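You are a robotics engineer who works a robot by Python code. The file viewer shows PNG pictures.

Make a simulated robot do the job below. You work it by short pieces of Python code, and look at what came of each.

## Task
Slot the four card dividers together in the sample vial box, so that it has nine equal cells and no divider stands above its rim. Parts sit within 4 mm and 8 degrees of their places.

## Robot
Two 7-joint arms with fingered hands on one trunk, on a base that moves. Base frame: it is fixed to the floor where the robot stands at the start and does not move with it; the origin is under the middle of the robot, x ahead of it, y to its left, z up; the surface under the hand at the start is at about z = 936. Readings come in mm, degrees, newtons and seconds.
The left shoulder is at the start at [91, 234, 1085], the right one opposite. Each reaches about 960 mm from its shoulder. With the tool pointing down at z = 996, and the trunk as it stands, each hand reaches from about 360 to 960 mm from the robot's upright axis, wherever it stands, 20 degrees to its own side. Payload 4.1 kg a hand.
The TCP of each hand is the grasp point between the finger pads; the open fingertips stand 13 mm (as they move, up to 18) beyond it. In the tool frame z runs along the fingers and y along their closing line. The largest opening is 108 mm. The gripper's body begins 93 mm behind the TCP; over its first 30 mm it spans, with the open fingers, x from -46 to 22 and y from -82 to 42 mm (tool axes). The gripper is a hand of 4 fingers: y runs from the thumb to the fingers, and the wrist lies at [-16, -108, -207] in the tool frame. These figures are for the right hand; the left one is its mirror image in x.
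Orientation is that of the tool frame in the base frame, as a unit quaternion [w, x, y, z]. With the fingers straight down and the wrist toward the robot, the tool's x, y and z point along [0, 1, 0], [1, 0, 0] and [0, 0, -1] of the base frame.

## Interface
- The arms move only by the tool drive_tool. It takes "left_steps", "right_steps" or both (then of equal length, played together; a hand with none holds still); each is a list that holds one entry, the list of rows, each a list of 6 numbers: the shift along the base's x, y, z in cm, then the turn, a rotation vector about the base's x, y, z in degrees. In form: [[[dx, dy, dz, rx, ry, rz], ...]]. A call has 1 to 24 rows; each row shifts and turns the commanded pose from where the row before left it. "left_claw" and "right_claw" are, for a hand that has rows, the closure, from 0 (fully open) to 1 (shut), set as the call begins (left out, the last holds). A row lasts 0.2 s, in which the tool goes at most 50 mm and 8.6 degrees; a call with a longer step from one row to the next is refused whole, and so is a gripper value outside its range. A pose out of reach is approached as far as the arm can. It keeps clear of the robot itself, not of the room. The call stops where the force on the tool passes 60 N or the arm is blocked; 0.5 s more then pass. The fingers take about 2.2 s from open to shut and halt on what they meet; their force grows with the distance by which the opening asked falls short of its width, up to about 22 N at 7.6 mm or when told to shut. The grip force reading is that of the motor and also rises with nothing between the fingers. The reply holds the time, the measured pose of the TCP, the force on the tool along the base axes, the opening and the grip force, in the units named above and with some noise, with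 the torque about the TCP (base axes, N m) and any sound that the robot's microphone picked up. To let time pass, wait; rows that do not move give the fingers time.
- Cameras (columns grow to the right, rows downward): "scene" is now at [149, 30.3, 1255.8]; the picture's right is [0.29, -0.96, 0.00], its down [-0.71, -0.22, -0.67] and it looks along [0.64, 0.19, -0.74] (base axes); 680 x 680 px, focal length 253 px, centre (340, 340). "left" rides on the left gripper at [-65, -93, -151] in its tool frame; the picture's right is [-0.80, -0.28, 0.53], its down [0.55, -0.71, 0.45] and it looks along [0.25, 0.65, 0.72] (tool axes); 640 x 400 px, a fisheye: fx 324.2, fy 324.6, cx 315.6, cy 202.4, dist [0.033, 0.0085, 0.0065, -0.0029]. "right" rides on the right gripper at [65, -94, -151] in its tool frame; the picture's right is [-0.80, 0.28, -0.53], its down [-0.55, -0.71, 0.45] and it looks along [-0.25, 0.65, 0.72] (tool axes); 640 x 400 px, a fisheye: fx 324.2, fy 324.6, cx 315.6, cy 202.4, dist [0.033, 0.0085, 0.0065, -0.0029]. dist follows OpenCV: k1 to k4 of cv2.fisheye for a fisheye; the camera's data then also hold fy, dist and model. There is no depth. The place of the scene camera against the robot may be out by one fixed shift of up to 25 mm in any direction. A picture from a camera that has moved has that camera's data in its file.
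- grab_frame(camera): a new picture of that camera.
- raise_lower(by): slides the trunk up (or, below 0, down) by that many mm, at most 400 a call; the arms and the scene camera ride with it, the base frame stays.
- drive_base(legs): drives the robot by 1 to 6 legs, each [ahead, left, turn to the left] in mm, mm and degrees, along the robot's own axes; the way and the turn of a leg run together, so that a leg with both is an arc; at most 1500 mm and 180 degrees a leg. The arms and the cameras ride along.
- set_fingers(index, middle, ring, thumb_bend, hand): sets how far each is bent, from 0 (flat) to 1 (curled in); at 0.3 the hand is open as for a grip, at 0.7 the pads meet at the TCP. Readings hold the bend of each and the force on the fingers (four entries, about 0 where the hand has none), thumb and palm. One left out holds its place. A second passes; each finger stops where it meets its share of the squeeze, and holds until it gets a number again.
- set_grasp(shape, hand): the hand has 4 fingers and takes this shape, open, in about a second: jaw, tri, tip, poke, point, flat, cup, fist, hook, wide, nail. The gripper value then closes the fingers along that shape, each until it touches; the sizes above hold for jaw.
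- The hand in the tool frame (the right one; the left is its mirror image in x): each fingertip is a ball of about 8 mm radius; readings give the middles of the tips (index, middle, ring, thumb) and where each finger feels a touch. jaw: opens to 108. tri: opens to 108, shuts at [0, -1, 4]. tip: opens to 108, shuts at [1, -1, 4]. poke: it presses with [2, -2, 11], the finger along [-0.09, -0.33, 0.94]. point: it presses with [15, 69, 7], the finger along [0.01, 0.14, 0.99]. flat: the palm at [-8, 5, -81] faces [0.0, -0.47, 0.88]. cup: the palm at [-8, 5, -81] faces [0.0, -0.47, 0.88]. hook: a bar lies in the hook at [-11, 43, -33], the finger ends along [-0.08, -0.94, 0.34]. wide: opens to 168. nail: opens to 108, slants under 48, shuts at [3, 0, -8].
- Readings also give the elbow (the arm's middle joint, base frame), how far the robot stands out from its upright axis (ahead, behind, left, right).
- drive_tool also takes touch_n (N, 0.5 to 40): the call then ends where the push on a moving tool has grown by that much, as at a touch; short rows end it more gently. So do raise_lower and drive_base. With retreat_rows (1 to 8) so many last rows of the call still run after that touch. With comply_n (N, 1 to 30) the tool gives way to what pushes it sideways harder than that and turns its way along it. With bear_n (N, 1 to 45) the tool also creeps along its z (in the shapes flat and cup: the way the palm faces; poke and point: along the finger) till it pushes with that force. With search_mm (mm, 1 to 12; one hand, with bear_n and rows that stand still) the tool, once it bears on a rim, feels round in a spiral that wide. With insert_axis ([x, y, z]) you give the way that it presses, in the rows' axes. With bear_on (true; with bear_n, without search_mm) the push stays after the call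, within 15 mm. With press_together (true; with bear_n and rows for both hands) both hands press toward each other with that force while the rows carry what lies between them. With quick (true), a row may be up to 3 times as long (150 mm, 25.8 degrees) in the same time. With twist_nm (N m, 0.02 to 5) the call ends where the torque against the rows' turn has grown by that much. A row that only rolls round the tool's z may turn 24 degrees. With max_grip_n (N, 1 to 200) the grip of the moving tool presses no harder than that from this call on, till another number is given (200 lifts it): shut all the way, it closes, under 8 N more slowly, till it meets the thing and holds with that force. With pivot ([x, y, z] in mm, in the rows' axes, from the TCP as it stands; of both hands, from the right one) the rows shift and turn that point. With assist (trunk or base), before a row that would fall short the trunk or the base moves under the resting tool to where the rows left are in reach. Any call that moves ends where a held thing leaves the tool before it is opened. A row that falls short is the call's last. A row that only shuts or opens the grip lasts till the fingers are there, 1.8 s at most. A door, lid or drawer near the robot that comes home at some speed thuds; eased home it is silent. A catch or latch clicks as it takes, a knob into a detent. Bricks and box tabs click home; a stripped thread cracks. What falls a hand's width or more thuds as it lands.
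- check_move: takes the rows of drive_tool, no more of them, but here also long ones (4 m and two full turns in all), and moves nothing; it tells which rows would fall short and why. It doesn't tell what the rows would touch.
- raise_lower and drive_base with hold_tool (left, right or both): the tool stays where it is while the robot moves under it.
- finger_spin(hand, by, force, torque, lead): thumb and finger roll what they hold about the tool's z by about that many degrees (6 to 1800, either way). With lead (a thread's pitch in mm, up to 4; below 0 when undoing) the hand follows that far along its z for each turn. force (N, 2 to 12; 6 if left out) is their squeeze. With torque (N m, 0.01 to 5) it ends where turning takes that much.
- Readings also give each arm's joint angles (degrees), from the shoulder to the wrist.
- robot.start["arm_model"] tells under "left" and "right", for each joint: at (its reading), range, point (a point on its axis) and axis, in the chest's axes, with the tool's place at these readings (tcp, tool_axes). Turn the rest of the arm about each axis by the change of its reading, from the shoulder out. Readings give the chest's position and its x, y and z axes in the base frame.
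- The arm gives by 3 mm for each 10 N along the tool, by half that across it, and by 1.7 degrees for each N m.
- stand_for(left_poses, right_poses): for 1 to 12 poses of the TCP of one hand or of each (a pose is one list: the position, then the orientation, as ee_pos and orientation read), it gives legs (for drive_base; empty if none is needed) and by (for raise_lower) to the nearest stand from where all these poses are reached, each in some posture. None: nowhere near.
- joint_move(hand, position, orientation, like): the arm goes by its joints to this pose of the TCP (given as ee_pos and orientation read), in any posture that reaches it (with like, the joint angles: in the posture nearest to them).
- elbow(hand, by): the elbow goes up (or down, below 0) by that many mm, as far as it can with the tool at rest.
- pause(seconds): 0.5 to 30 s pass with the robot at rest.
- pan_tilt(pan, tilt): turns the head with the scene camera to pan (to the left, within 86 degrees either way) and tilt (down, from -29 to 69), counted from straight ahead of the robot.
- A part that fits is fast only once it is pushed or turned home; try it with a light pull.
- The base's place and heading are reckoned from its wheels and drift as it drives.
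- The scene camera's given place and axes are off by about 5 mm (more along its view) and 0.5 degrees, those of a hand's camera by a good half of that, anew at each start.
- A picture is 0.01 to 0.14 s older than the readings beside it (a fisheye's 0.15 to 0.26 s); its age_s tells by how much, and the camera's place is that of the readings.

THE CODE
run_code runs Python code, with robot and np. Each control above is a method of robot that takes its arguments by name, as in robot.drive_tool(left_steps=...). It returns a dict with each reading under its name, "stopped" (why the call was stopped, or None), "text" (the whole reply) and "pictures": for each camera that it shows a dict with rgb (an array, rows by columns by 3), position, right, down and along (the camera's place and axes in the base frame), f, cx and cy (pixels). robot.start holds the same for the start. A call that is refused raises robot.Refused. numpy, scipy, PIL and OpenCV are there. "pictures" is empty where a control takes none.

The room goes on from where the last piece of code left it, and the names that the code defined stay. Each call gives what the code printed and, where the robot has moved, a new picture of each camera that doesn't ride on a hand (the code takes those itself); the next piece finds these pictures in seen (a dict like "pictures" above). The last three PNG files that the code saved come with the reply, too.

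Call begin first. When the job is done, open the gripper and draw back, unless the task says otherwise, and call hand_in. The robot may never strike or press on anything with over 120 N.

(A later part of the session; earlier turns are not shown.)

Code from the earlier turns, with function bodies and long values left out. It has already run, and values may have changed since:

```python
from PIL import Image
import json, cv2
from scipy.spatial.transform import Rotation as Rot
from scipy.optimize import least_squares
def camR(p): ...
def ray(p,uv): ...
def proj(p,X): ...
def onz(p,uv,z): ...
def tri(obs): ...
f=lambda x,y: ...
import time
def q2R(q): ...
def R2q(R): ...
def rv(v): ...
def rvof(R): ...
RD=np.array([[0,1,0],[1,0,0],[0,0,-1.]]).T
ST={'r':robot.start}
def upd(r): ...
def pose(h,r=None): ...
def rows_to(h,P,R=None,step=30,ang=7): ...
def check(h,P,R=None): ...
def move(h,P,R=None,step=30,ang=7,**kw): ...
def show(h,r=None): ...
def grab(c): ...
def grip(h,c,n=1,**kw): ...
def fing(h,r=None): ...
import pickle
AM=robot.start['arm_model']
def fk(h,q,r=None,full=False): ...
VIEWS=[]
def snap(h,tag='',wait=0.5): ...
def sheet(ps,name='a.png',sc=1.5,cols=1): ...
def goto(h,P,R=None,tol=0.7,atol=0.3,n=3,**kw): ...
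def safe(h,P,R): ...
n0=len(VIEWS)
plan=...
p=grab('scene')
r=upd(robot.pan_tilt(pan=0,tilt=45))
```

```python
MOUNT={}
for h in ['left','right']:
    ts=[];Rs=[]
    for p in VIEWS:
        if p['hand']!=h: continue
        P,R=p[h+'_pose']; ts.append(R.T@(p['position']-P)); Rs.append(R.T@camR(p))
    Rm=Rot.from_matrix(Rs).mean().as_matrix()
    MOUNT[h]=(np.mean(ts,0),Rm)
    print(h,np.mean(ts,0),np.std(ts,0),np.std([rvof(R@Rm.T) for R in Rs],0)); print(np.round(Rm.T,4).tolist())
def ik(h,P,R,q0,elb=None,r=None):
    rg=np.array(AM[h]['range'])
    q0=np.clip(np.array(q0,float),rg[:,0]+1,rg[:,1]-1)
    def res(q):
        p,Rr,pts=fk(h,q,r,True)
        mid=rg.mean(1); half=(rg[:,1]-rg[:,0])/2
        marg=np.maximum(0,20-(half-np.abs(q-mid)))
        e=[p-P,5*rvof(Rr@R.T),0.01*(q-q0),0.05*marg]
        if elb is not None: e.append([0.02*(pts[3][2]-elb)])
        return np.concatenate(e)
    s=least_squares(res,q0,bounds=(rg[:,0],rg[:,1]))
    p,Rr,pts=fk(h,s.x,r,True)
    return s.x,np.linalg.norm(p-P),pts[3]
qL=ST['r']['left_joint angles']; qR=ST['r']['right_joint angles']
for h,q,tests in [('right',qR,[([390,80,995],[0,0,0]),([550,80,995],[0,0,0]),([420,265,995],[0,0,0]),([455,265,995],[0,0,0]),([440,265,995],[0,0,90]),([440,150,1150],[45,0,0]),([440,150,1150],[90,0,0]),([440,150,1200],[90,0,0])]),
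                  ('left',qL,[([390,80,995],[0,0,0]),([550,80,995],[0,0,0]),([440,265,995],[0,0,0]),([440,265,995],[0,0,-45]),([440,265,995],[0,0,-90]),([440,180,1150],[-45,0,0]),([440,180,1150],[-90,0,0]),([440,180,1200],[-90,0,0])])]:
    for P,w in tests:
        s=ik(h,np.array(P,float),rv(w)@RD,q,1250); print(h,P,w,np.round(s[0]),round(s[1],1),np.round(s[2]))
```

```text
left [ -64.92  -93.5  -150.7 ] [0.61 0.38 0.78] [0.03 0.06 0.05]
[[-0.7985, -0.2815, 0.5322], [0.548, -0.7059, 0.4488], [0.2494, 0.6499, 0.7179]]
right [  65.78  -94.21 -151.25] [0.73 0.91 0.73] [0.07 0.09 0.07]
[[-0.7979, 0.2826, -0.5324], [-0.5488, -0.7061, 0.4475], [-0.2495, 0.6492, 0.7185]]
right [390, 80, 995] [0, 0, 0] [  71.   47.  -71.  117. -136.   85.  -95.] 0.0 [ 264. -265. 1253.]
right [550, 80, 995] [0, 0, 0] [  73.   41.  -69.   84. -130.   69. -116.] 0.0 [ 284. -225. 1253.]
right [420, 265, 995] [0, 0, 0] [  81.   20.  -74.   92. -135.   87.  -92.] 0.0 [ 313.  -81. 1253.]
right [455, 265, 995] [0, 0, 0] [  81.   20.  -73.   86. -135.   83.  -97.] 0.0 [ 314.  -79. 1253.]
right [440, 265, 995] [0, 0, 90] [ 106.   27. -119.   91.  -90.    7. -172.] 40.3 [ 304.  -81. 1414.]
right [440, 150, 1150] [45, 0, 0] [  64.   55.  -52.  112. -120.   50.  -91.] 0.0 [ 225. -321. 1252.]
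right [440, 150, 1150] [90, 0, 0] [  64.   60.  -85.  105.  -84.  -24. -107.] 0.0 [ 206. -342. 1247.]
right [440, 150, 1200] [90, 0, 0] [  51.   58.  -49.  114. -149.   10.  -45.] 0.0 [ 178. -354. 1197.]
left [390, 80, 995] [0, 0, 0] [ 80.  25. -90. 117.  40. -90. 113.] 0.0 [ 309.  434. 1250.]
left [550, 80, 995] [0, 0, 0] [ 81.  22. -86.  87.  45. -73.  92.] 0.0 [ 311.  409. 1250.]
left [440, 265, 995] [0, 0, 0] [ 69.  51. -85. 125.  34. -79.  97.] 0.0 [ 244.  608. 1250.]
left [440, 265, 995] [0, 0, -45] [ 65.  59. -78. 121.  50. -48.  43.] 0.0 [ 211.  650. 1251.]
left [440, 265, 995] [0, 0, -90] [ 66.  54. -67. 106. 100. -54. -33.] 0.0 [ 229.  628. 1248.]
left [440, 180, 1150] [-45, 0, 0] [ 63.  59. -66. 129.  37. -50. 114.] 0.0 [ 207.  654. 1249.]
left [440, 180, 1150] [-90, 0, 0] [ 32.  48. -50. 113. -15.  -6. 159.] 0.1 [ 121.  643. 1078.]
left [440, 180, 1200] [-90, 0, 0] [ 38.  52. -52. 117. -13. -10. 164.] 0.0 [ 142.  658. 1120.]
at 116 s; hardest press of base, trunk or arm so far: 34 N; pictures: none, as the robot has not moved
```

```python
def guard(h):
    e=ST['r'][h+'_elbow']
    if e[2]<1160:
        r=upd(robot.elbow(hand=h,by=float(1240-e[2]))); print('  elbow raised',e,r[h+'_elbow'])
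        return r[h+'_elbow'][2]>1100
    return True
def gmove(h,P,R=None,step=25,ang=6,chunk=3,**kw):
    rows=rows_to(h,P,R,step,ang)
    for i in range(0,len(rows),chunk):
        r=upd(robot.drive_tool(**{h+'_steps':[rows[i:i+chunk]]},**kw))
        if r['stopped']: raise RuntimeError(r['stopped'])
        if not guard(h): raise RuntimeError('elbow low')
    return r
def snap(h,tag='',wait=0.5,n=4):
    r=upd(robot.pause(seconds=wait))
    ps=[grab(h) for _ in range(n)]
    p=dict(ps[-1]); p['hand']=h; p['tag']=tag
    p['rgb']=np.mean([q['rgb'].astype(float) for q in ps],0).round().astype(np.uint8)
    p['possd']=np.std([q['position'] for q in ps],0)
    for k in ['position','right','down','along']: p[k]=np.mean([q[k] for q in ps],0)
    for hh in ['left','right']: p[hh+'_pose']=pose(hh,r); p[hh+'_tips']=np.array(r[hh+'_fingertips'])
    p['clock']=r['clock']; p['id']=len(VIEWS)
    VIEWS.append(p); return p
for i,p in enumerate(VIEWS): p['id']=i
NSET1=len(VIEWS)
plan=[([460,350,1100],[0,0,0]),([440,300,1070],[0,0,-25]),([450,370,1110],[0,18,-20]),([450,340,1100],[0,0,25]),([420,330,1080],[0,-18,0]),([420,200,1070],[0,0,0]),([420,170,1070],[0,0,20]),([470,220,1080],[0,0,-30]),([470,270,1090],[0,0,-60]),([470,240,1090],[0,0,-90]),([470,300,1100],[-18,0,-40])]
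for P,w in plan:
    R=rv([w[0],w[1],0])@rv([0,0,w[2]])@RD
    if safe('left',P,R):
        r=gmove('left',P,R); show('left'); p=snap('left'); print('   ',r['left_elbow'],p['possd'],p['clock'])
sheet(VIEWS[NSET1:NSET1+6],'a.png',1.2,2); sheet(VIEWS[NSET1+6:],'b.png',1.2,2)
```

```text
left t 120.8 pos [ 459.1  351.5 1101.4] rot vs down [ 0.08 -0.08  0.08] F [0.0, -0.1, 0.5] w 0.1 gf 4.9 J [76.3, 67.5, -78.4, 129.3, 49.5, -74.0, 86.6]
    [193.7, 673.7, 1335.2] [0.04 0.   0.  ] 121.5
left t 125.2 pos [ 440.1  298.3 1071.5] rot vs down [ -0.49   0.16 -25.16] F [0.2, -0.5, 0.4] w 0.1 gf 4.9 J [75.1, 66.0, -80.8, 129.2, 49.8, -58.3, 67.2]
    [199.1, 670.2, 1319.3] [0. 0. 0.] 125.8
left t 129.1 pos [ 449.4  370.  1108.9] rot vs down [ -3.02  17.74 -19.95] F [0.6, 0.2, -0.6] w 0.1 gf 5.4 J [84.3, 70.5, -79.9, 117.4, 85.9, -62.8, 48.8]
    [181.9, 675.0, 1370.6] [0.   0.   0.04] 129.8
left t 135.0 pos [ 449.3  342.5 1100.1] rot vs down [-0.16  0.16 24.91] F [-0.3, 0.5, -0.4] w 0.1 gf 5.5 J [83.6, 60.9, -85.0, 129.6, 53.5, -90.5, 114.5]
    [226.2, 634.4, 1352.8] [0.   0.05 0.  ] 135.7
left t 139.6 pos [ 419.8  328.2 1080.1] rot vs down [  0.24 -18.31   0.16] F [0.9, 0.1, 0.0] w 0.1 gf 5.2 J [74.5, 66.0, -94.2, 140.4, 14.1, -81.4, 107.2]
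    [198.0, 671.0, 1311.2] [0. 0. 0.] 140.2
left t 144.9 pos [ 420.5  201.  1070.1] rot vs down [0.   0.   0.16] F [-0.4, -0.3, 0.9] w 0.1 gf 4.9 J [85.1, 46.6, -88.3, 128.8, 46.5, -83.7, 106.6]
    [276.4, 553.7, 1329.0] [0.   0.04 0.  ] 145.6
left t 149.2 pos [ 421.2  169.2 1070.8] rot vs down [-0.08 -0.08 20.04] F [0.0, -0.3, -0.1] w 0.1 gf 5.1 J [87.3, 36.4, -86.2, 123.1, 54.7, -98.7, 125.3]
    [306.0, 487.5, 1321.6] [0.   0.04 0.  ] 149.9
left t 155.8 pos [ 468.6  220.6 1080.1] rot vs down [ -0.41  -0.08 -30.25] F [-0.8, 0.5, -0.1] w 0.1 gf 5.5 J [85.2, 55.6, -88.0, 121.1, 53.0, -54.5, 68.1]
    [252.1, 604.9, 1340.6] [0. 0. 0.] 156.4
left t 160.0 pos [ 469.9  270.9 1089.2] rot vs down [  0.17  -0.34 -59.98] F [0.6, 0.3, -0.9] w 0.1 gf 4.2 J [90.2, 63.5, -90.7, 116.1, 86.4, -36.9, 14.3]
    [219.6, 636.2, 1381.1] [0.   0.04 0.  ] 160.6
left t 164.5 pos [ 471.5  240.2 1089.8] rot vs down [ -0.18  -0.36 -90.11] F [0.0, 0.2, 0.0] w 0.1 gf 4.9 J [86.3, 55.2, -78.5, 101.5, 116.9, -51.7, -35.0]
    [253.4, 601.6, 1350.7] [0.04 0.   0.  ] 165.2
left t 170.4 pos [ 469.6  298.6 1100.1] rot vs down [-17.52  -5.9  -39.44] F [0.0, 1.1, 0.5] w 0.1 gf 4.5 J [82.4, 72.9, -90.7, 121.0, 68.3, -22.4, 45.5]
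    [168.9, 687.5, 1359.0] [0.   0.04 0.04] 171.1
at 172 s; hardest press of base, trunk or arm so far: 34 N; pictures: scene, a.png, b.png
```

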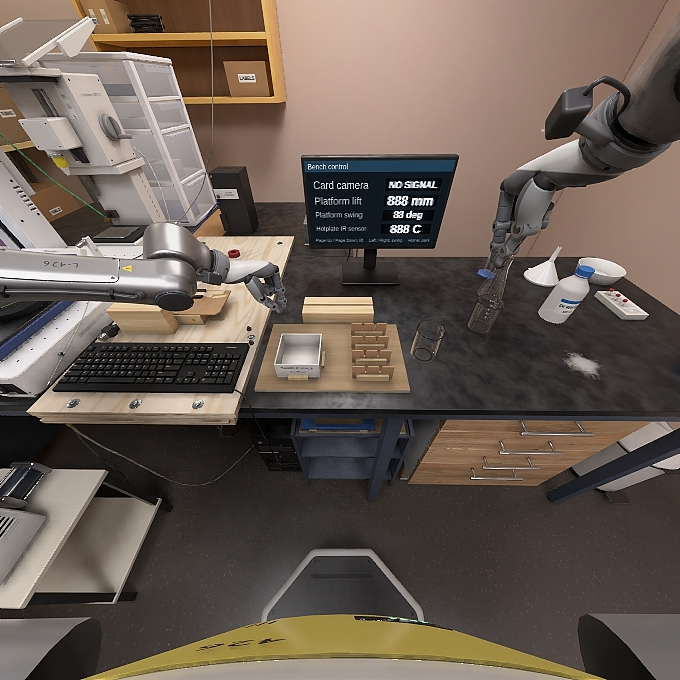

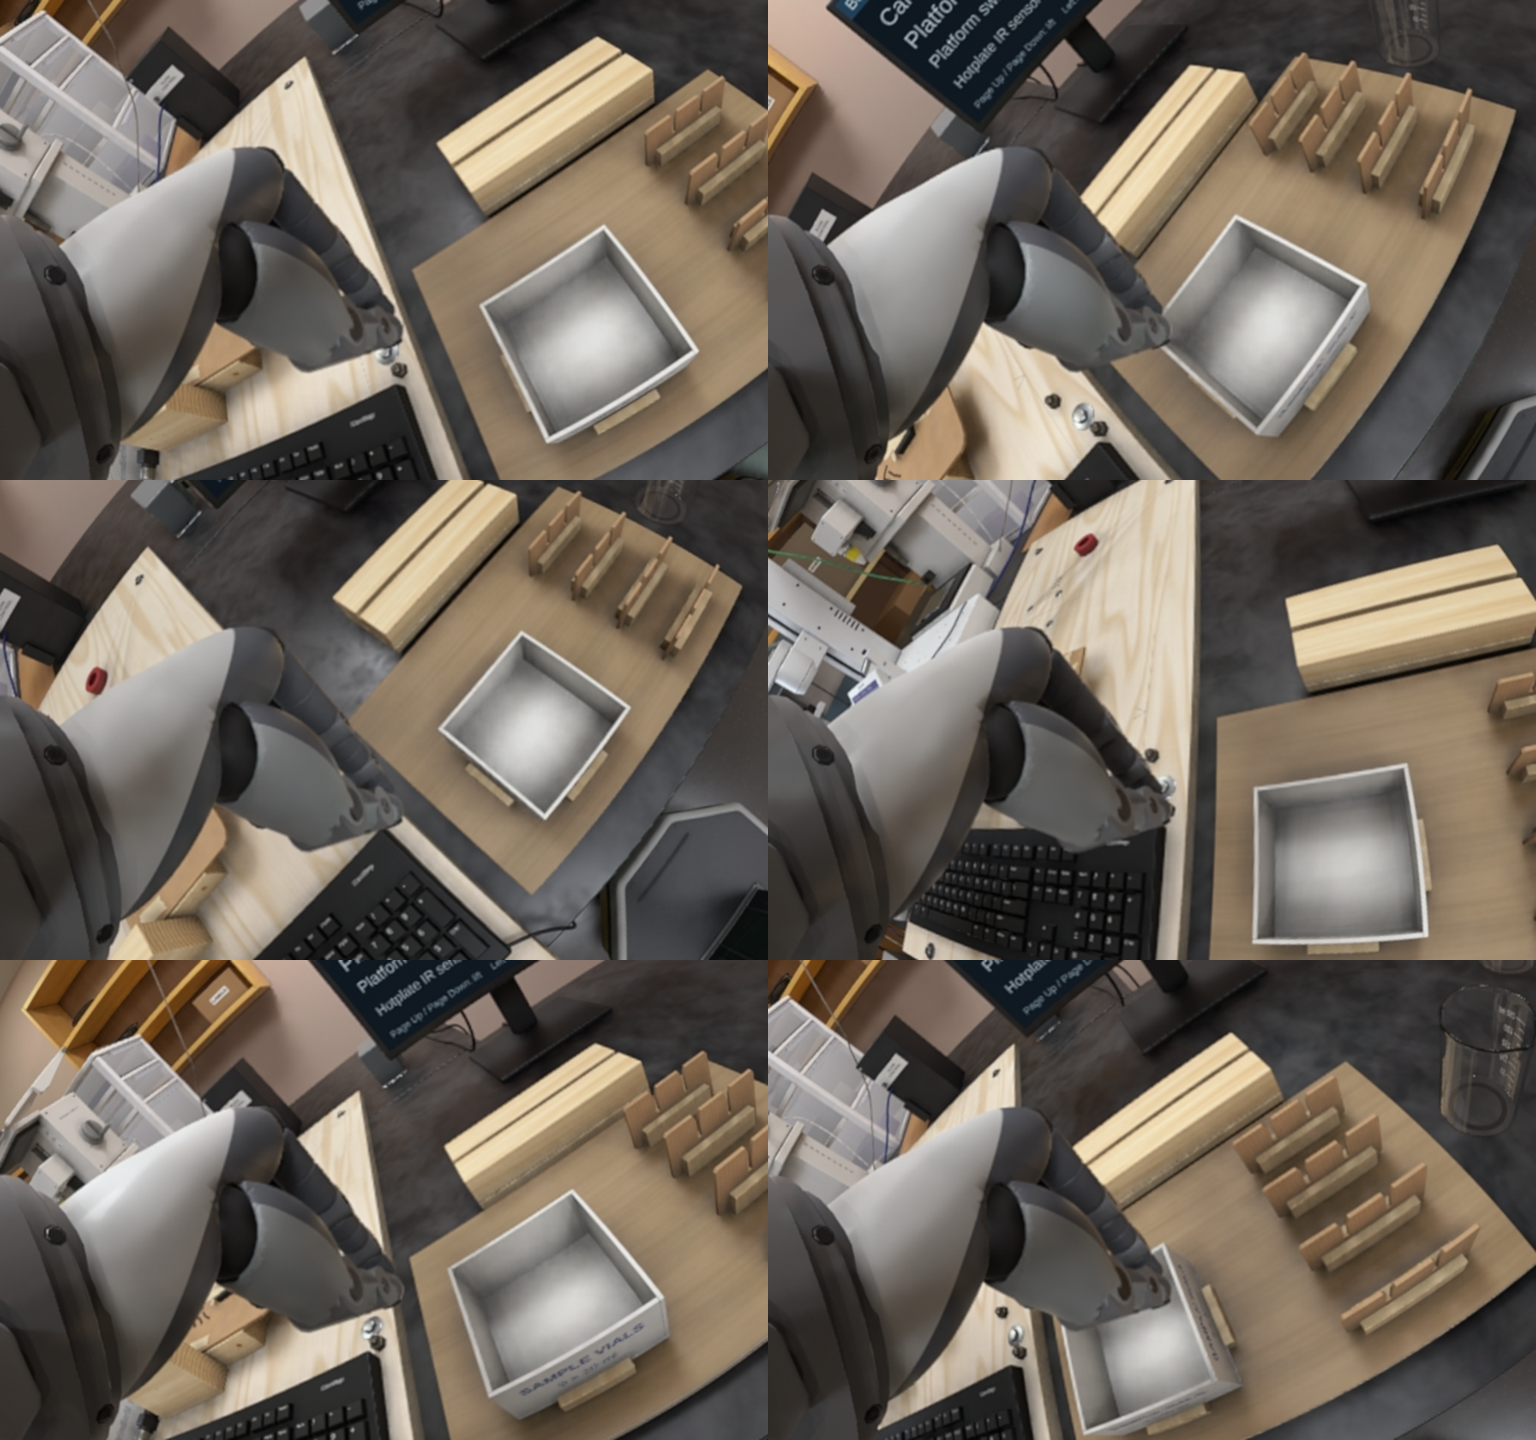

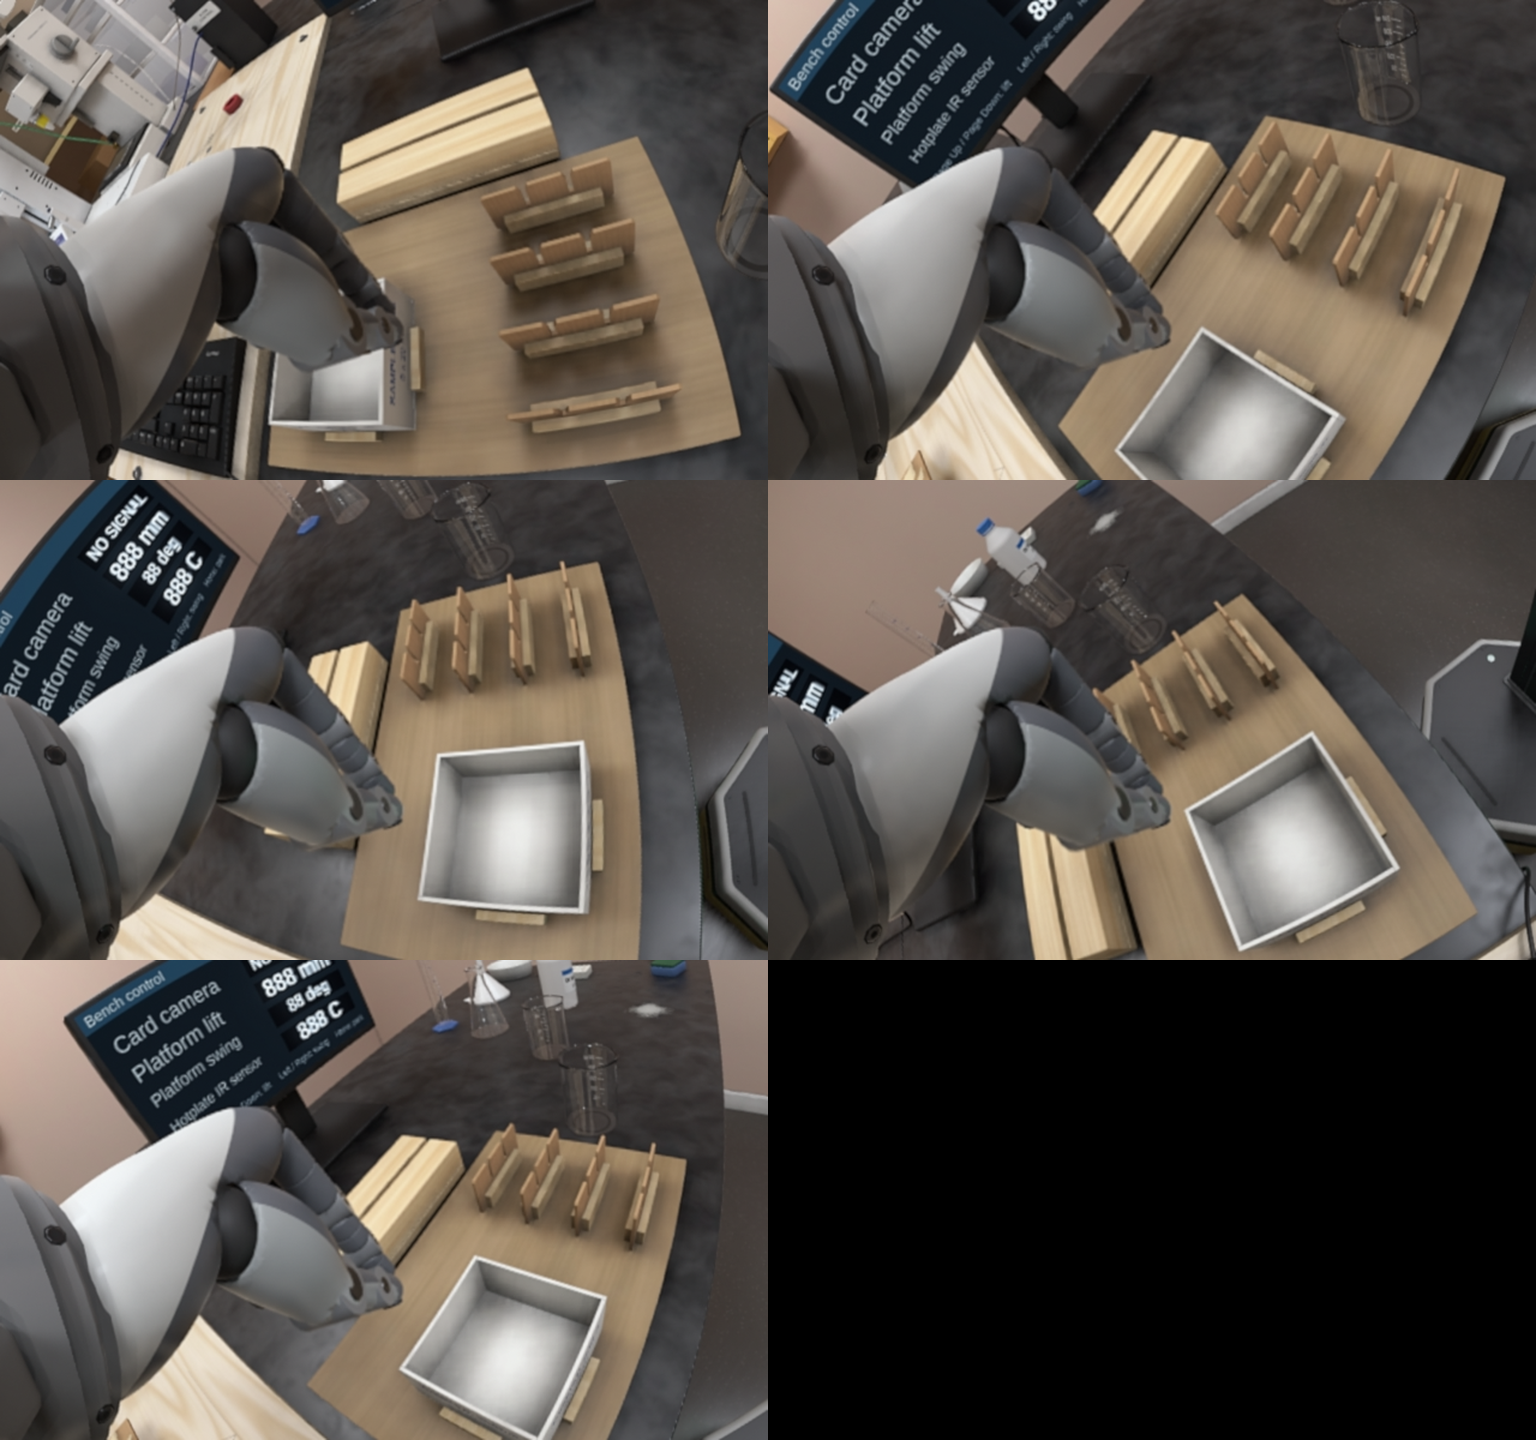

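```python
gmove('left',[440,430,1160],rv([0,0,-30])@RD); show('left')
n1=len(VIEWS)
gmove('right',[420,20,1180],RD)
plan=[([420,20,1070],[0,0,0]),([380,30,1050],[0,-20,0]),([460,60,1080],[0,15,20]),([420,50,1060],[0,0,-30]),([430,140,1080],[18,0,0]),([430,190,1070],[0,0,0]),([440,200,1080],[0,0,25]),([400,180,1070],[0,-18,-15])]
for P,w in plan:
    R=rv([w[0],w[1],0])@rv([0,0,w[2]])@RD
    if safe('right',P,R):
        r=gmove('right',P,R); show('right'); p=snap('right'); print('   ',r['right_elbow'])
pickle.dump(VIEWS,open('views.pkl','wb'))
sheet(VIEWS[n1:],'a.png',1.1,2)
```

```text
left t 177.4 pos [ 441.   430.2 1159.2] rot vs down [  0.33   0.   -30.25] F [-0.5, 1.5, -0.3] w 0.1 gf 4.8 J [94.6, 86.6, -93.5, 127.3, 78.1, -43.5, 38.3]
right t 184.4 pos [ 420.1   21.6 1072. ] rot vs down [0.   0.16 0.  ] F [-0.4, -0.1, 1.3] w 0.0 gf 5.6 J [93.8, 61.0, -89.0, 116.4, -119.1, 67.9, -95.2]
    [229.8, -297.9, 1396.9]
right t 188.4 pos [ 381.4   30.8 1049.1] rot vs down [  0.33 -20.04   0.16] F [-0.3, -0.1, -0.2] w 0.0 gf 5.5 J [88.4, 56.1, -90.3, 136.7, -150.7, 87.4, -71.2]
    [253.2, -282.4, 1361.2]
right t 194.1 pos [ 459.9   60.5 1082.1] rot vs down [ 2.53 14.78 19.59] F [0.2, -0.3, 0.5] w 0.0 gf 6.2 J [94.0, 55.7, -91.6, 93.4, -88.0, 55.2, -139.6]
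    [252.0, -270.9, 1390.0]
right t 200.0 pos [ 419.5   49.3 1059.8] rot vs down [  0.    -0.16 -29.74] F [-0.3, 0.7, 0.1] w 0.0 gf 5.8 J [102.8, 46.3, -98.9, 109.6, -112.4, 82.0, -61.9]
    [278.8, -203.1, 1427.3]
right t 205.1 pos [ 429.5  140.8 1079.9] rot vs down [17.82 -0.08  0.08] F [0.1, 0.4, 0.3] w 0.0 gf 5.8 J [98.7, 51.5, -93.3, 111.8, -120.2, 53.6, -77.5]
    [263.6, -237.8, 1408.1]
right t 208.2 pos [ 428.8  189.8 1067.8] rot vs down [-0.41  0.24  0.  ] F [0.3, 0.1, -0.2] w 0.0 gf 5.6 J [105.5, 34.7, -96.1, 101.0, -113.0, 68.6, -83.4]
    [292.0, -123.9, 1426.7]
right t 212.6 pos [ 441.6  200.3 1080.5] rot vs down [ 0.24 -0.24 25.07] F [0.2, -0.7, -0.1] w 0.0 gf 6.5 J [103.2, 40.2, -94.8, 99.8, -110.5, 51.8, -111.3]
    [290.8, -163.2, 1423.5]
right t 218.0 pos [ 399.8  180.  1069.4] rot vs down [  2.28 -17.79 -14.77] F [-1.1, 0.6, 0.3] w 0.0 gf 5.9 J [104.8, 27.9, -95.0, 114.0, -129.7, 93.4, -50.6]
    [303.0, -83.4, 1411.6]
at 220 s; hardest press of base, trunk or arm so far: 34 N; pictures: scene, a.png
```

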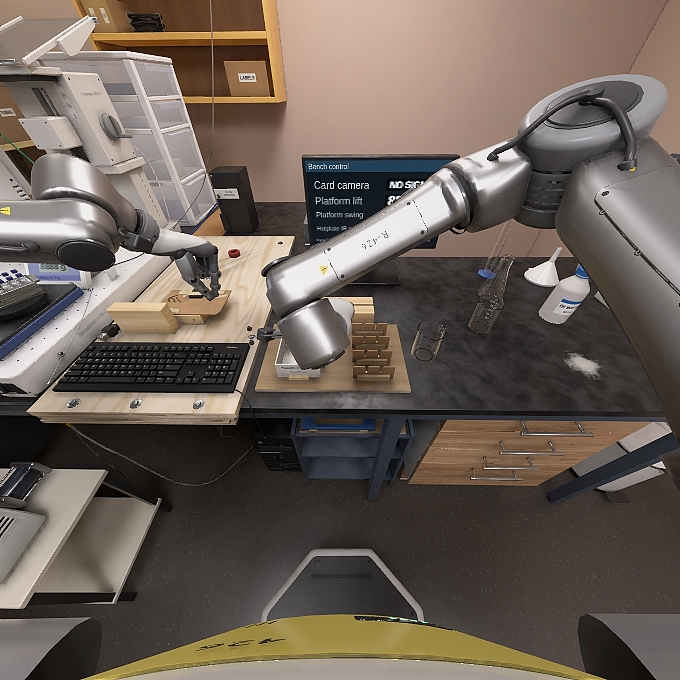

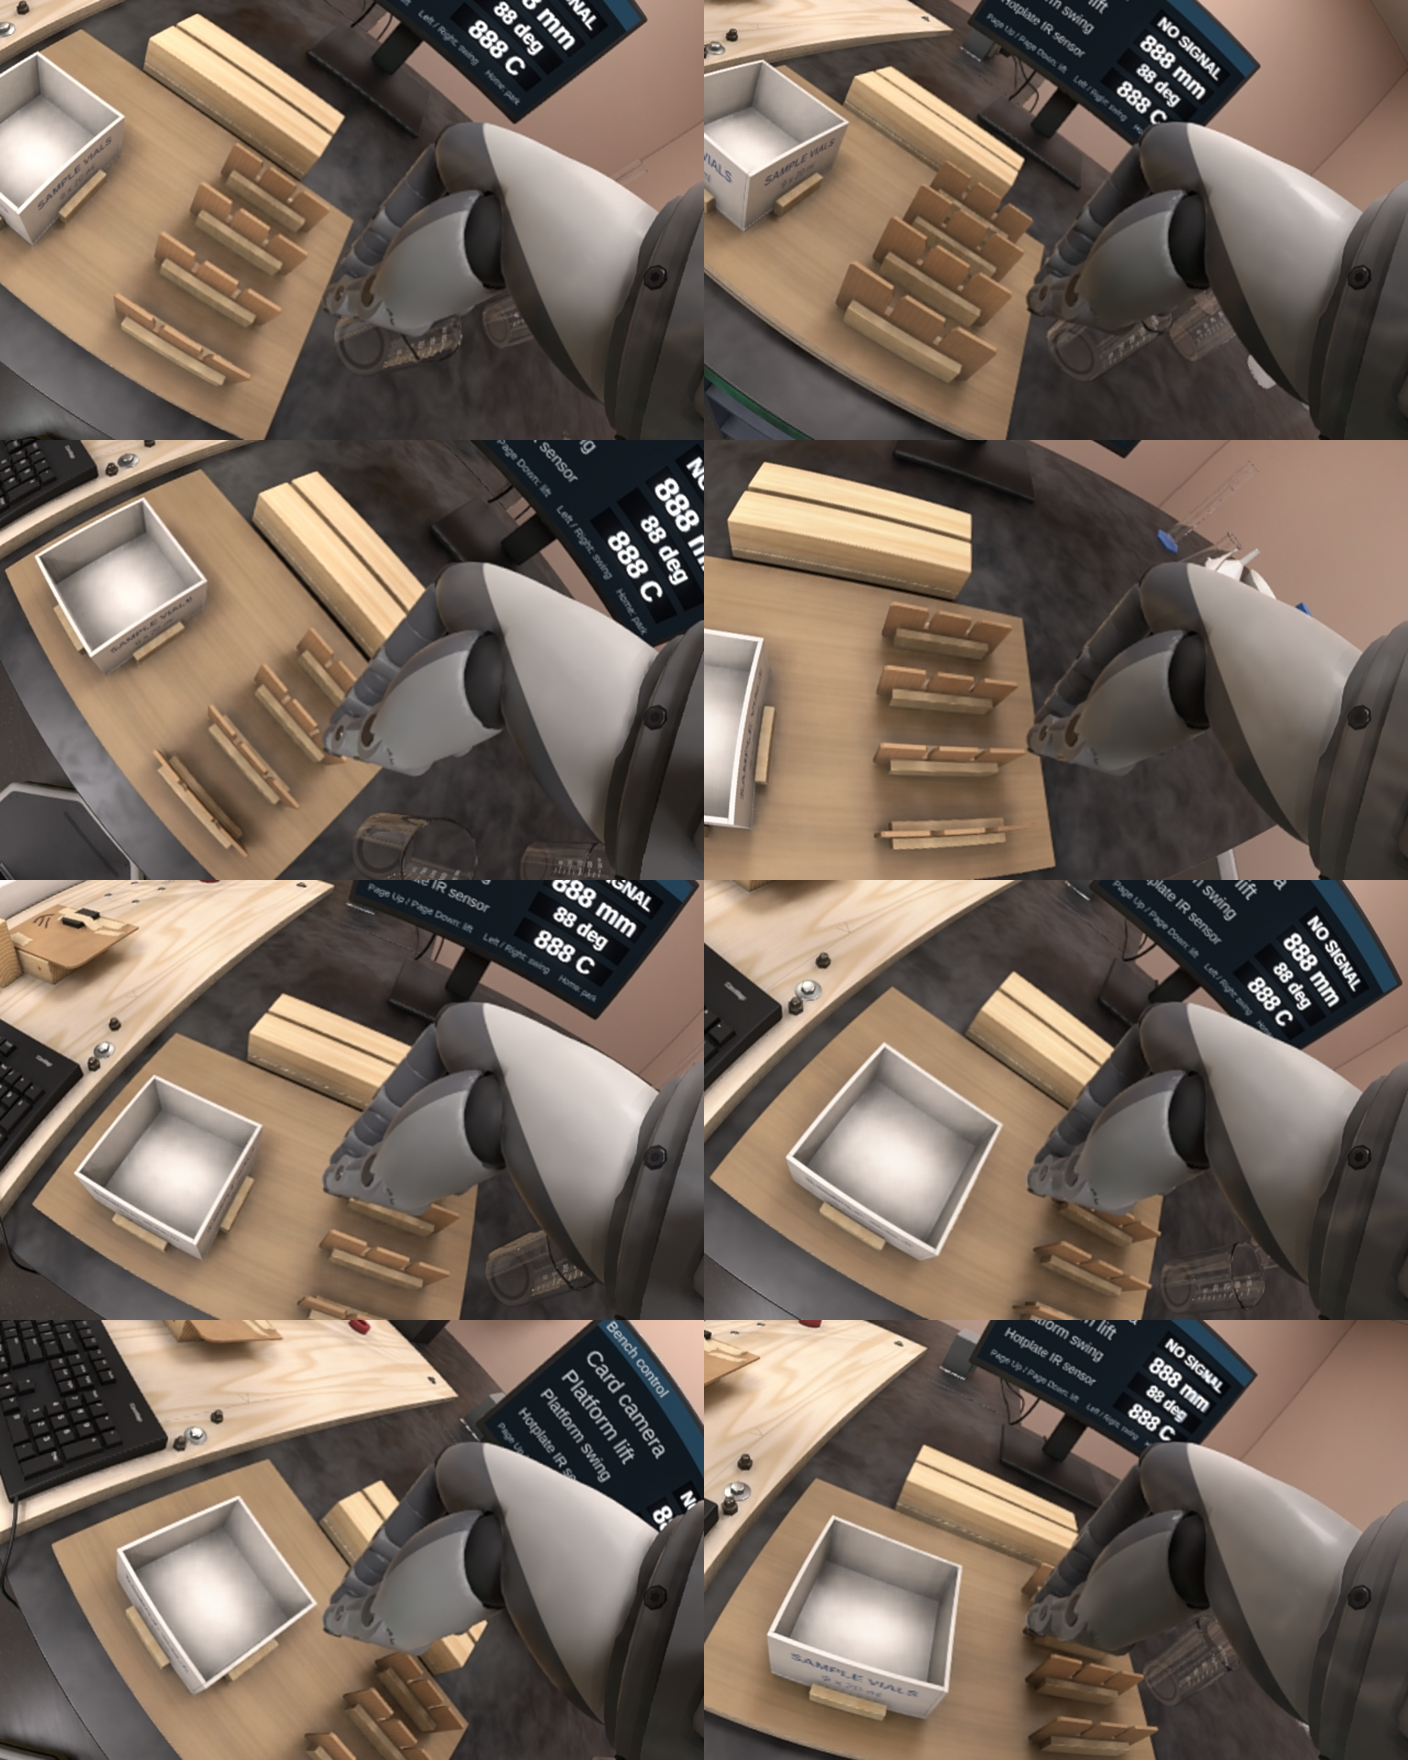

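```python
MASK={}
m=np.full((400,640),255,np.uint8); cv2.fillPoly(m,[(np.array([(580,540),(605,485),(785,250),(820,215),(900,215),(1030,275),(1200,375),(1280,325),(1280,800),(1105,800),(1085,735),(925,540),(780,618),(595,585)])/2).astype(np.int32)],0); MASK['right']=cv2.erode(m,np.ones((9,9)))
m=np.full((400,640),255,np.uint8); cv2.fillPoly(m,[(np.array([(0,205),(70,235),(150,175),(240,142),(292,160),(390,288),(408,345),(300,378),(222,305),(135,432),(112,480),(0,480)])/1.2).astype(np.int32)],0); MASK['left']=cv2.erode(m,np.ones((9,9)))
sift=cv2.SIFT_create(nfeatures=1500,contrastThreshold=0.02,enable_precise_upscale=True)
F=[]
for p in VIEWS:
    g=cv2.cvtColor(p['rgb'],cv2.COLOR_RGB2GRAY)
    k,d=sift.detectAndCompute(g,MASK[p['hand']])
    uv=np.array([x.pt for x in k]); d=np.sqrt(d/d.sum(1,keepdims=True))
    F.append((uv,d.astype(np.float32),ray(p,uv),np.array([x.size for x in k])))
print([len(f[0]) for f in F])
par={}
def find(a):
    while par.setdefault(a,a)!=a:
        par[a]=par[par[a]]; a=par[a]
    return a
nm=0
for i in range(len(VIEWS)):
    for j in range(i+1,len(VIEWS)):
        b=VIEWS[j]['position']-VIEWS[i]['position']; 
        if np.linalg.norm(b)<40: continue
        D=2-2*F[i][1]@F[j][1].T
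        o=np.argsort(D,1)[:,:2]; ii=np.arange(len(o))
        good=(D[ii,o[:,0]]<0.5*D[ii,o[:,1]])&(D.argmin(0)[o[:,0]]==ii)&(F[i][3]<8)
        for a in ii[good]:
            c=o[a,0]; n=np.cross(b,F[i][2][a]); n/=np.linalg.norm(n)
            if abs(n@F[j][2][c])<0.025:
                par[find((i,a))]=find((j,c)); nm+=1
tr={}
for k in list(par): tr.setdefault(find(k),[]).append(k)
TR=[]
for t in tr.values():
    vs=[a for a,_ in t]
    if len(set(vs))!=len(vs) or len(t)<3: continue
    X,e=tri([(VIEWS[a],F[a][0][b]) for a,b in t])
    if np.abs(e).max()<10 and np.linalg.norm(X-[450,200,1000])<1500: TR.append((X,[(a,F[a][0][b]) for a,b in t]))
print(nm,len(TR),sum(len(t[1]) for t in TR),np.bincount([a for t in TR for a,_ in t[1]]))
```

```text
[1042, 950, 967, 963, 1128, 1050, 782, 997, 986, 942, 358, 550, 1144, 709, 891, 849, 812, 927, 677, 811, 644, 918, 1011, 950, 900, 969, 858, 521, 993, 937, 1048, 1042, 414, 1030, 867, 1167, 976]
20908 1230 6254 [174 161 235 265 246 254 138 140 167 203  39  56 201 140 234 146 100 162 135 214  85 121 148 136  90 286 248  34 210 167 156 176  42 241 249 273 182]
at 220 s; hardest press of base, trunk or arm so far: 34 N; pictures: none, as the robot has not moved
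```

```python
from scipy.sparse import lil_matrix
NV=len(VIEWS)
ov=np.array([a for t in TR for a,_ in t[1]]); op=np.array([i for i,t in enumerate(TR) for _ in t[1]]); ouv=np.array([u for t in TR for _,u in t[1]])
C0=np.array([p['position'] for p in VIEWS]); RC0=np.array([camR(p) for p in VIEWS]); HI=np.array([0 if p['hand']=='left' else 1 for p in VIEWS]); SET1=np.arange(NV)<NSET1
KD=np.array(VIEWS[0]['dist'])
def fproj(c,dc=(0,0)):
    r=np.hypot(c[:,0],c[:,1]); t=np.arctan2(r,c[:,2]); k=KD
    s=t*(1+k[0]*t**2+k[1]*t**4+k[2]*t**6+k[3]*t**8)/np.maximum(r,1e-9)
    return np.stack([315.6+324.2*c[:,0]*s,202.4+324.6*c[:,1]*s],1)
def cams(x):
    he=x[:12].reshape(2,6); w=x[12:18]; dv=x[18:18+6*NV].reshape(NV,6)
    C=C0+np.einsum('nij,nj->ni',RC0,he[HI,:3])+dv[:,:3]
    R=Rot.from_rotvec(np.radians(dv[:,3:])).as_matrix()@RC0@Rot.from_rotvec(np.radians(he[HI,3:])).as_matrix()
    W=rv(w[3:]); c0=np.array([450,200,1000.])
    C[SET1]=(C[SET1]-c0)@W.T+c0+w[:3]; R[SET1]=W@R[SET1]
    return C,R
def runBA(x0,keep,sp=0.4,sr=0.05,nfev=40):
    v,pi,u=ov[keep],op[keep],ouv[keep]
    def res(x):
        C,R=cams(x); X=x[18+6*NV:].reshape(-1,3)
        c=np.einsum('nji,nj->ni',R[v],X[pi]-C[v])
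        e=(fproj(c)-u).ravel()/0.4
        e=np.sign(e)*np.sqrt(2*np.log1p(e*e/2))
        dv=x[18:18+6*NV].reshape(NV,6)
        return np.concatenate([e,(dv/np.array([sp]*3+[sr]*3)).ravel(),x[:12]/np.tile([4]*3+[0.5]*3,2),x[12:18]/np.array([10,10,1,0.1,0.1,1])])
    n=len(v); S=lil_matrix((2*n+6*NV+18,len(x0)),dtype=int)
    for k in range(n):
        cols=list(range(6*HI[v[k]],6*HI[v[k]]+6))+list(range(12,18))+list(range(18+6*v[k],24+6*v[k]))+list(range(18+6*NV+3*pi[k],21+6*NV+3*pi[k]))
        S[2*k,cols]=1; S[2*k+1,cols]=1
    for k in range(6*NV): S[2*n+k,18+k]=1
    for k in range(18): S[2*n+6*NV+k,k]=1
    from scipy.optimize._numdiff import approx_derivative,group_columns
    import scipy.sparse as sp_, scipy.sparse.linalg as spl
    S=S.tocsr(); g=group_columns(S); x=x0.copy(); lam=1e-3; r0=res(x)
    for it in range(nfev):
        J=approx_derivative(res,x,method='2-point',abs_step=1e-4,sparsity=(S,g),f0=r0).tocsc(); H=(J.T@J).tocsc(); gr=J.T@r0
        while True:
            dx=-spl.spsolve(H+lam*sp_.diags(H.diagonal()+1e-6).tocsc(),gr); r1=res(x+dx)
            if r1@r1<r0@r0 or lam>1e3: break
            lam*=5
        done=(r0@r0-r1@r1)<1e-5*(r0@r0); x=x+dx; r0=r1; lam=max(lam/5,1e-9)
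        if done: break
    C,R=cams(x); X=x[18+6*NV:].reshape(-1,3)
    e=fproj(np.einsum('nji,nj->ni',R[ov],X[op]-C[ov]))-ouv
    return x,e
t0=time.time()
x0=np.concatenate([np.zeros(18+6*NV),np.array([t[0] for t in TR]).ravel()])
xb,e=runBA(x0,np.ones(len(ov),bool)); en=np.linalg.norm(e,axis=1); print(np.median(en),(en<1.2).mean())
xb,e=runBA(xb,en<1.5); en=np.linalg.norm(e,axis=1); print(np.median(en),time.time()-t0)
print(xb[:12].reshape(2,6),xb[12:18]); print(xb[18:18+6*NV].reshape(NV,6))
```

```text
0.2024243945558049 0.9082187400063959
0.1977410495667868 114.13183832168579
[[ 3.11 -0.14 -6.95 -0.07  0.25  0.11]
 [-1.28  3.4   0.14 -0.12  0.    0.17]] [ 0.08 -0.01 -0.17 -0.02  0.01 -0.01]
[[-0.41 -0.41  0.89 -0.02 -0.03 -0.01]
 [ 0.16  0.58 -0.3   0.03  0.07  0.04]
 [ 0.79  0.08 -0.08 -0.02  0.01  0.08]
 [ 0.28 -0.67  0.59  0.04 -0.03 -0.04]
 [ 0.37 -0.54 -0.92  0.   -0.02 -0.05]
 [-1.48 -0.34  0.49 -0.01  0.01  0.04]
 [ 0.37 -0.24  0.17  0.04 -0.06 -0.  ]
 [ 0.3   0.06 -0.5   0.    0.05  0.01]
 [ 0.36 -0.35 -0.65 -0.    0.    0.04]
 [ 0.29  0.28 -0.64 -0.05  0.02 -0.01]
 [-0.39  0.57  0.24  0.05  0.01 -0.07]
 [-0.19 -0.07 -0.05 -0.09  0.01  0.04]
 [ 0.09  0.73 -0.01 -0.03 -0.04 -0.03]
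 [-0.27  0.61  0.8  -0.02  0.02 -0.03]
 [-0.29 -0.29 -0.16 -0.01 -0.02 -0.05]
 [ 0.37  0.16 -0.14  0.05  0.02  0.04]
 [-0.53  0.04  0.12 -0.02  0.01 -0.02]
 [ 0.17 -0.2   0.12  0.01 -0.01  0.05]
 [ 0.22 -0.82 -0.14 -0.14  0.02 -0.03]
 [ 0.31 -0.19 -0.06 -0.02  0.05  0.01]
 [ 0.17 -0.18 -0.11 -0.04 -0.01  0.04]
 [-0.56  0.18 -0.34 -0.01  0.1   0.01]
 [-0.06  0.38 -0.25  0.09 -0.03 -0.02]
 [ 0.19  0.27 -0.03  0.06 -0.03 -0.02]
 [ 0.24  0.43 -0.53 -0.01 -0.06  0.06]
 [-0.54 -0.51  0.36  0.06 -0.05 -0.03]
 [-0.93  0.12  0.3  -0.04  0.06  0.04]
 [ 0.83  0.07  0.21  0.01 -0.08  0.05]
 [ 0.28 -0.42  0.22 -0.02 -0.02 -0.03]
 [-0.2   0.12  0.14  0.02 -0.03  0.01]
 [-0.42  0.05  0.17  0.03 -0.02 -0.01]
 [-0.29 -0.52  0.38 -0.    0.03 -0.03]
 [ 0.43 -0.16  0.36 -0.05 -0.03  0.  ]
 [ 0.81  0.3   0.3   0.04 -0.   -0.02]
 [-1.02  0.18 -1.15 -0.02  0.1   0.03]
 [ 0.99  0.45 -0.08 -0.03 -0.03 -0.02]
 [-0.42  0.28  0.3   0.07  0.03  0.01]]
at 220 s; hardest press of base, trunk or arm so far: 34 N; pictures: none, as the robot has not moved
```

```python
from scipy.ndimage import map_coordinates, gaussian_filter
HE={'left':xb[:6].copy(),'right':xb[6:12].copy()}
def setcam(p,C,R):
    q=dict(p); q['position']=np.array(C); q['right'],q['down'],q['along']=R[:,0],R[:,1],R[:,2]; return q
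def cal(p):
    R=camR(p); he=HE[p['hand']]
    return setcam(p,p['position']+R@he[:3],R@rv(he[3:]))
Cb,Rb=cams(xb)
CV=[setcam(p,Cb[i],Rb[i]) for i,p in enumerate(VIEWS)]
XP=xb[18+6*NV:].reshape(-1,3)
def gray(p):
    if 'g' not in p: p['g']=p['rgb'].astype(float).mean(2)
    return p['g']
def samp(img,uv,order=3): return map_coordinates(img,[uv[...,1],uv[...,0]],order=order,mode='nearest')
def warp(p,O,U,V,ur,vr,res=0.2):
    u=np.arange(ur[0],ur[1],res); v=np.arange(vr[0],vr[1],res)
    uu,vv=np.meshgrid(u,v); X=np.array(O,float)+uu[...,None]*np.array(U,float)+vv[...,None]*np.array(V,float)
    uv=proj(p,X.reshape(-1,3)).reshape(uu.shape+(2,)).astype(np.float32)
    return cv2.remap(p['rgb'],uv[...,0],uv[...,1],cv2.INTER_CUBIC)
def gridon(im,ur,vr,res,step=10):
    im=im.copy()
    for u in np.arange(np.ceil(ur[0]/step)*step,ur[1],step):
        x=int(round((u-ur[0])/res)); cv2.line(im,(x,0),(x,8),(0,255,0),1); cv2.putText(im,str(int(u)),(x-10,20),0,0.35,(0,255,0),1)
    for v in np.arange(np.ceil(vr[0]/step)*step,vr[1],step):
        y=int(round((v-vr[0])/res)); cv2.line(im,(0,y),(8,y),(0,255,0),1); cv2.putText(im,str(int(v)),(10,y+4),0,0.35,(0,255,0),1)
    return im
# rough corners
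a=CV[3]; b=CV[NSET1]
for n,u1,u2 in [('FL',(202,199),(481,305)),('FR',(333,286),(605,226)),('NR',(263,427),(698,349)),('NL',(97,328),(548,442))]:
    print(n,tri([(a,np.array(u1)/1.2-0.08),(b,np.array(u2)/1.2-0.08)]))
v=CV[n1+1]
Image.fromarray(v['rgb'][120:380,90:350]).resize((1300,1300),Image.BICUBIC).save('a.png')
```

```text
FL (array([484.85, 314.46, 997.71]), [array([-0.2, -0. ]), array([ 0.1, -0.2])])
FR (array([ 478.12,  210.37, 1006.82]), [array([-0.2, -0. ]), array([ 0.1, -0.2])])
NR (array([ 374.86,  216.74, 1021.59]), [array([1.9, 0. ]), array([-0.9,  1.5])])
NL (array([ 376.91,  315.16, 1007.25]), [array([-0.1,  0. ]), array([ 0. , -0.1])])
at 220 s; hardest press of base, trunk or arm so far: 34 N; pictures: a.png
```

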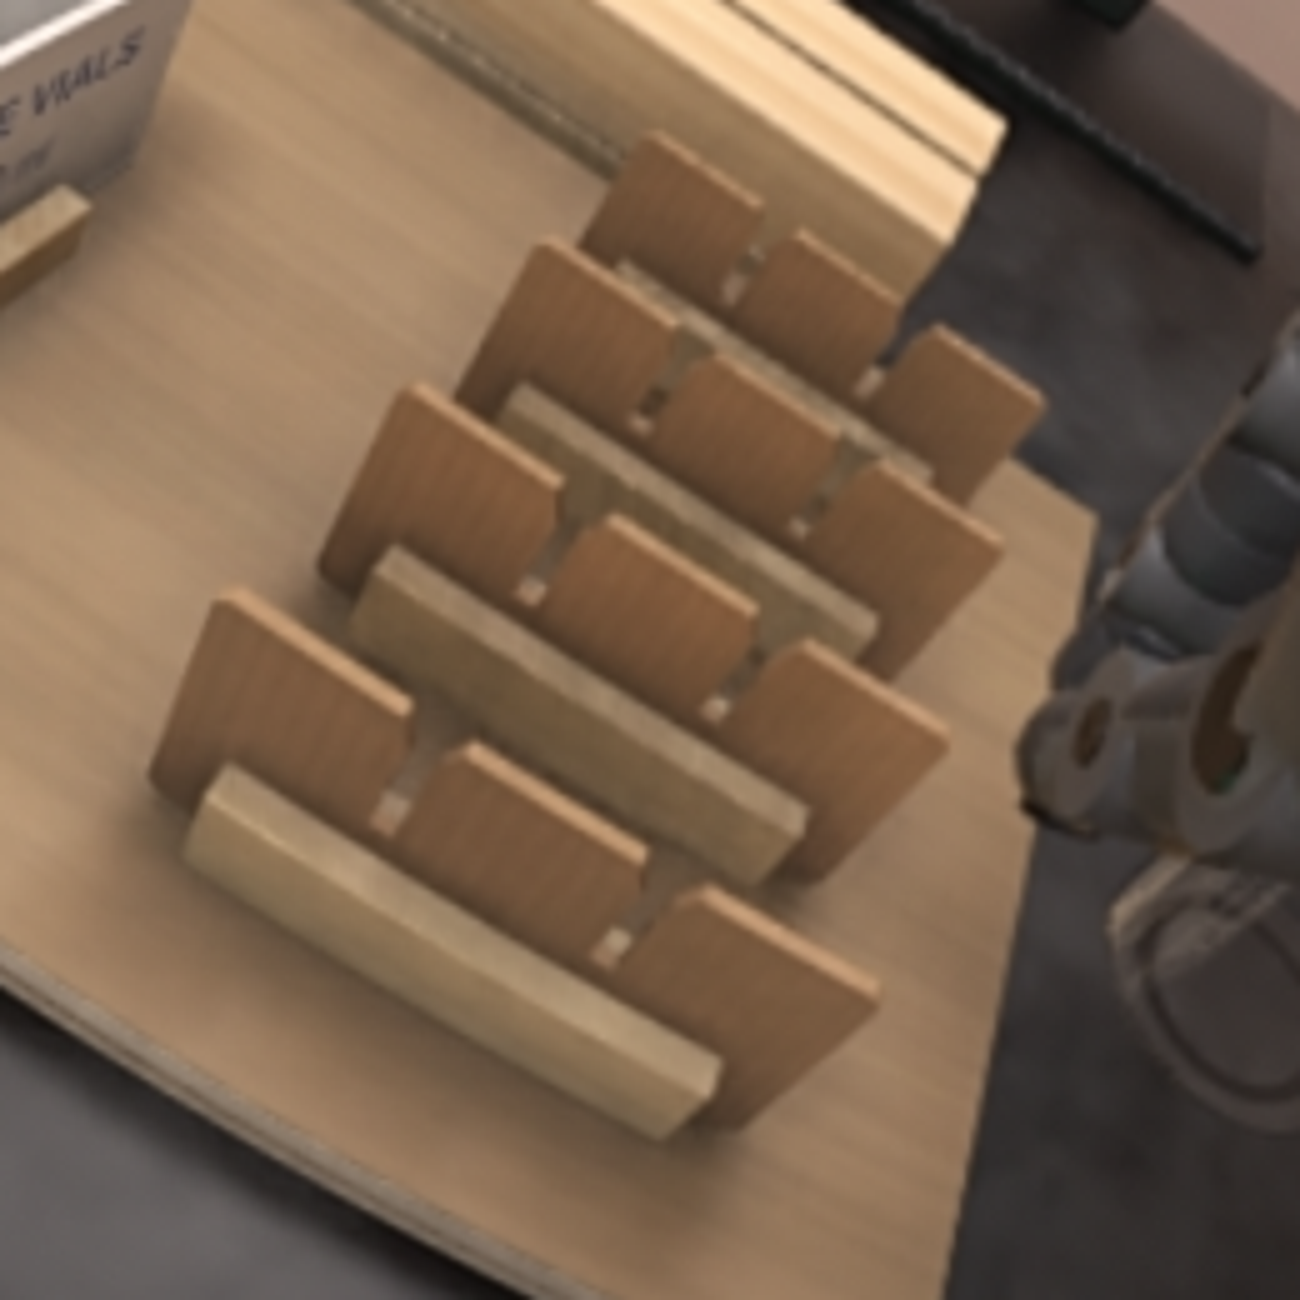

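```python
from scipy.optimize import minimize
def vis(p,uv):
    ok=(uv[:,0]>4)&(uv[:,0]<635)&(uv[:,1]>4)&(uv[:,1]<395)
    m=p.get('mask',MASK[p['hand']])
    ok[ok]=m[uv[ok,1].astype(int),uv[ok,0].astype(int)]>0
    return ok
def rect(c,yaw,a,b,z,n=20,f=0.9):
    s=np.linspace(-f,f,n); o=np.ones(n)
    P=np.concatenate([np.stack([a*o,b*s],1),np.stack([-a*o,b*s],1),np.stack([a*s,b*o],1),np.stack([a*s,-b*o],1)])
    Rz=rv([0,0,yaw])[:2,:2]
    return np.c_[P@Rz.T+c,np.full(len(P),z)]
x=np.array([431,264,0,52,52,1000.])
for s1,s2 in [(3,8),(1.5,4),(0.8,2.5)]:
    G=[gaussian_filter(p['rgb'][...,2].astype(float),s1)-gaussian_filter(p['rgb'][...,2].astype(float),s2) for p in CV]
    def cost(x):
        X=rect(x[:2],x[2],x[3],x[4],x[5]); t=0
        for p,g in zip(CV,G):
            uv=proj(p,X); ok=vis(p,uv); t+=samp(g,uv[ok],1).sum()
        return -t
    x=minimize(cost,x,method='Powell',options=dict(xtol=0.01,ftol=1e-5)).x; print(x)
RIM=x.copy()
ims=[gridon(warp(CV[i],[0,0,RIM[5]],[0,1,0],[1,0,0],(195,335),(360,500),0.2),(195,335),(360,500),0.2) for i in [2,3,NSET1,NSET1+9]]
Image.fromarray(np.vstack([np.hstack(ims[:2]),np.hstack(ims[2:])])).save('a.png')
```

```text
[430.11 262.53  -0.91  52.42  52.46 998.02]
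[430.72 262.6   -0.87  52.72  52.71 997.91]
[430.88 262.61  -0.84  52.76  52.77 997.91]
at 220 s; hardest press of base, trunk or arm so far: 34 N; pictures: a.png
```

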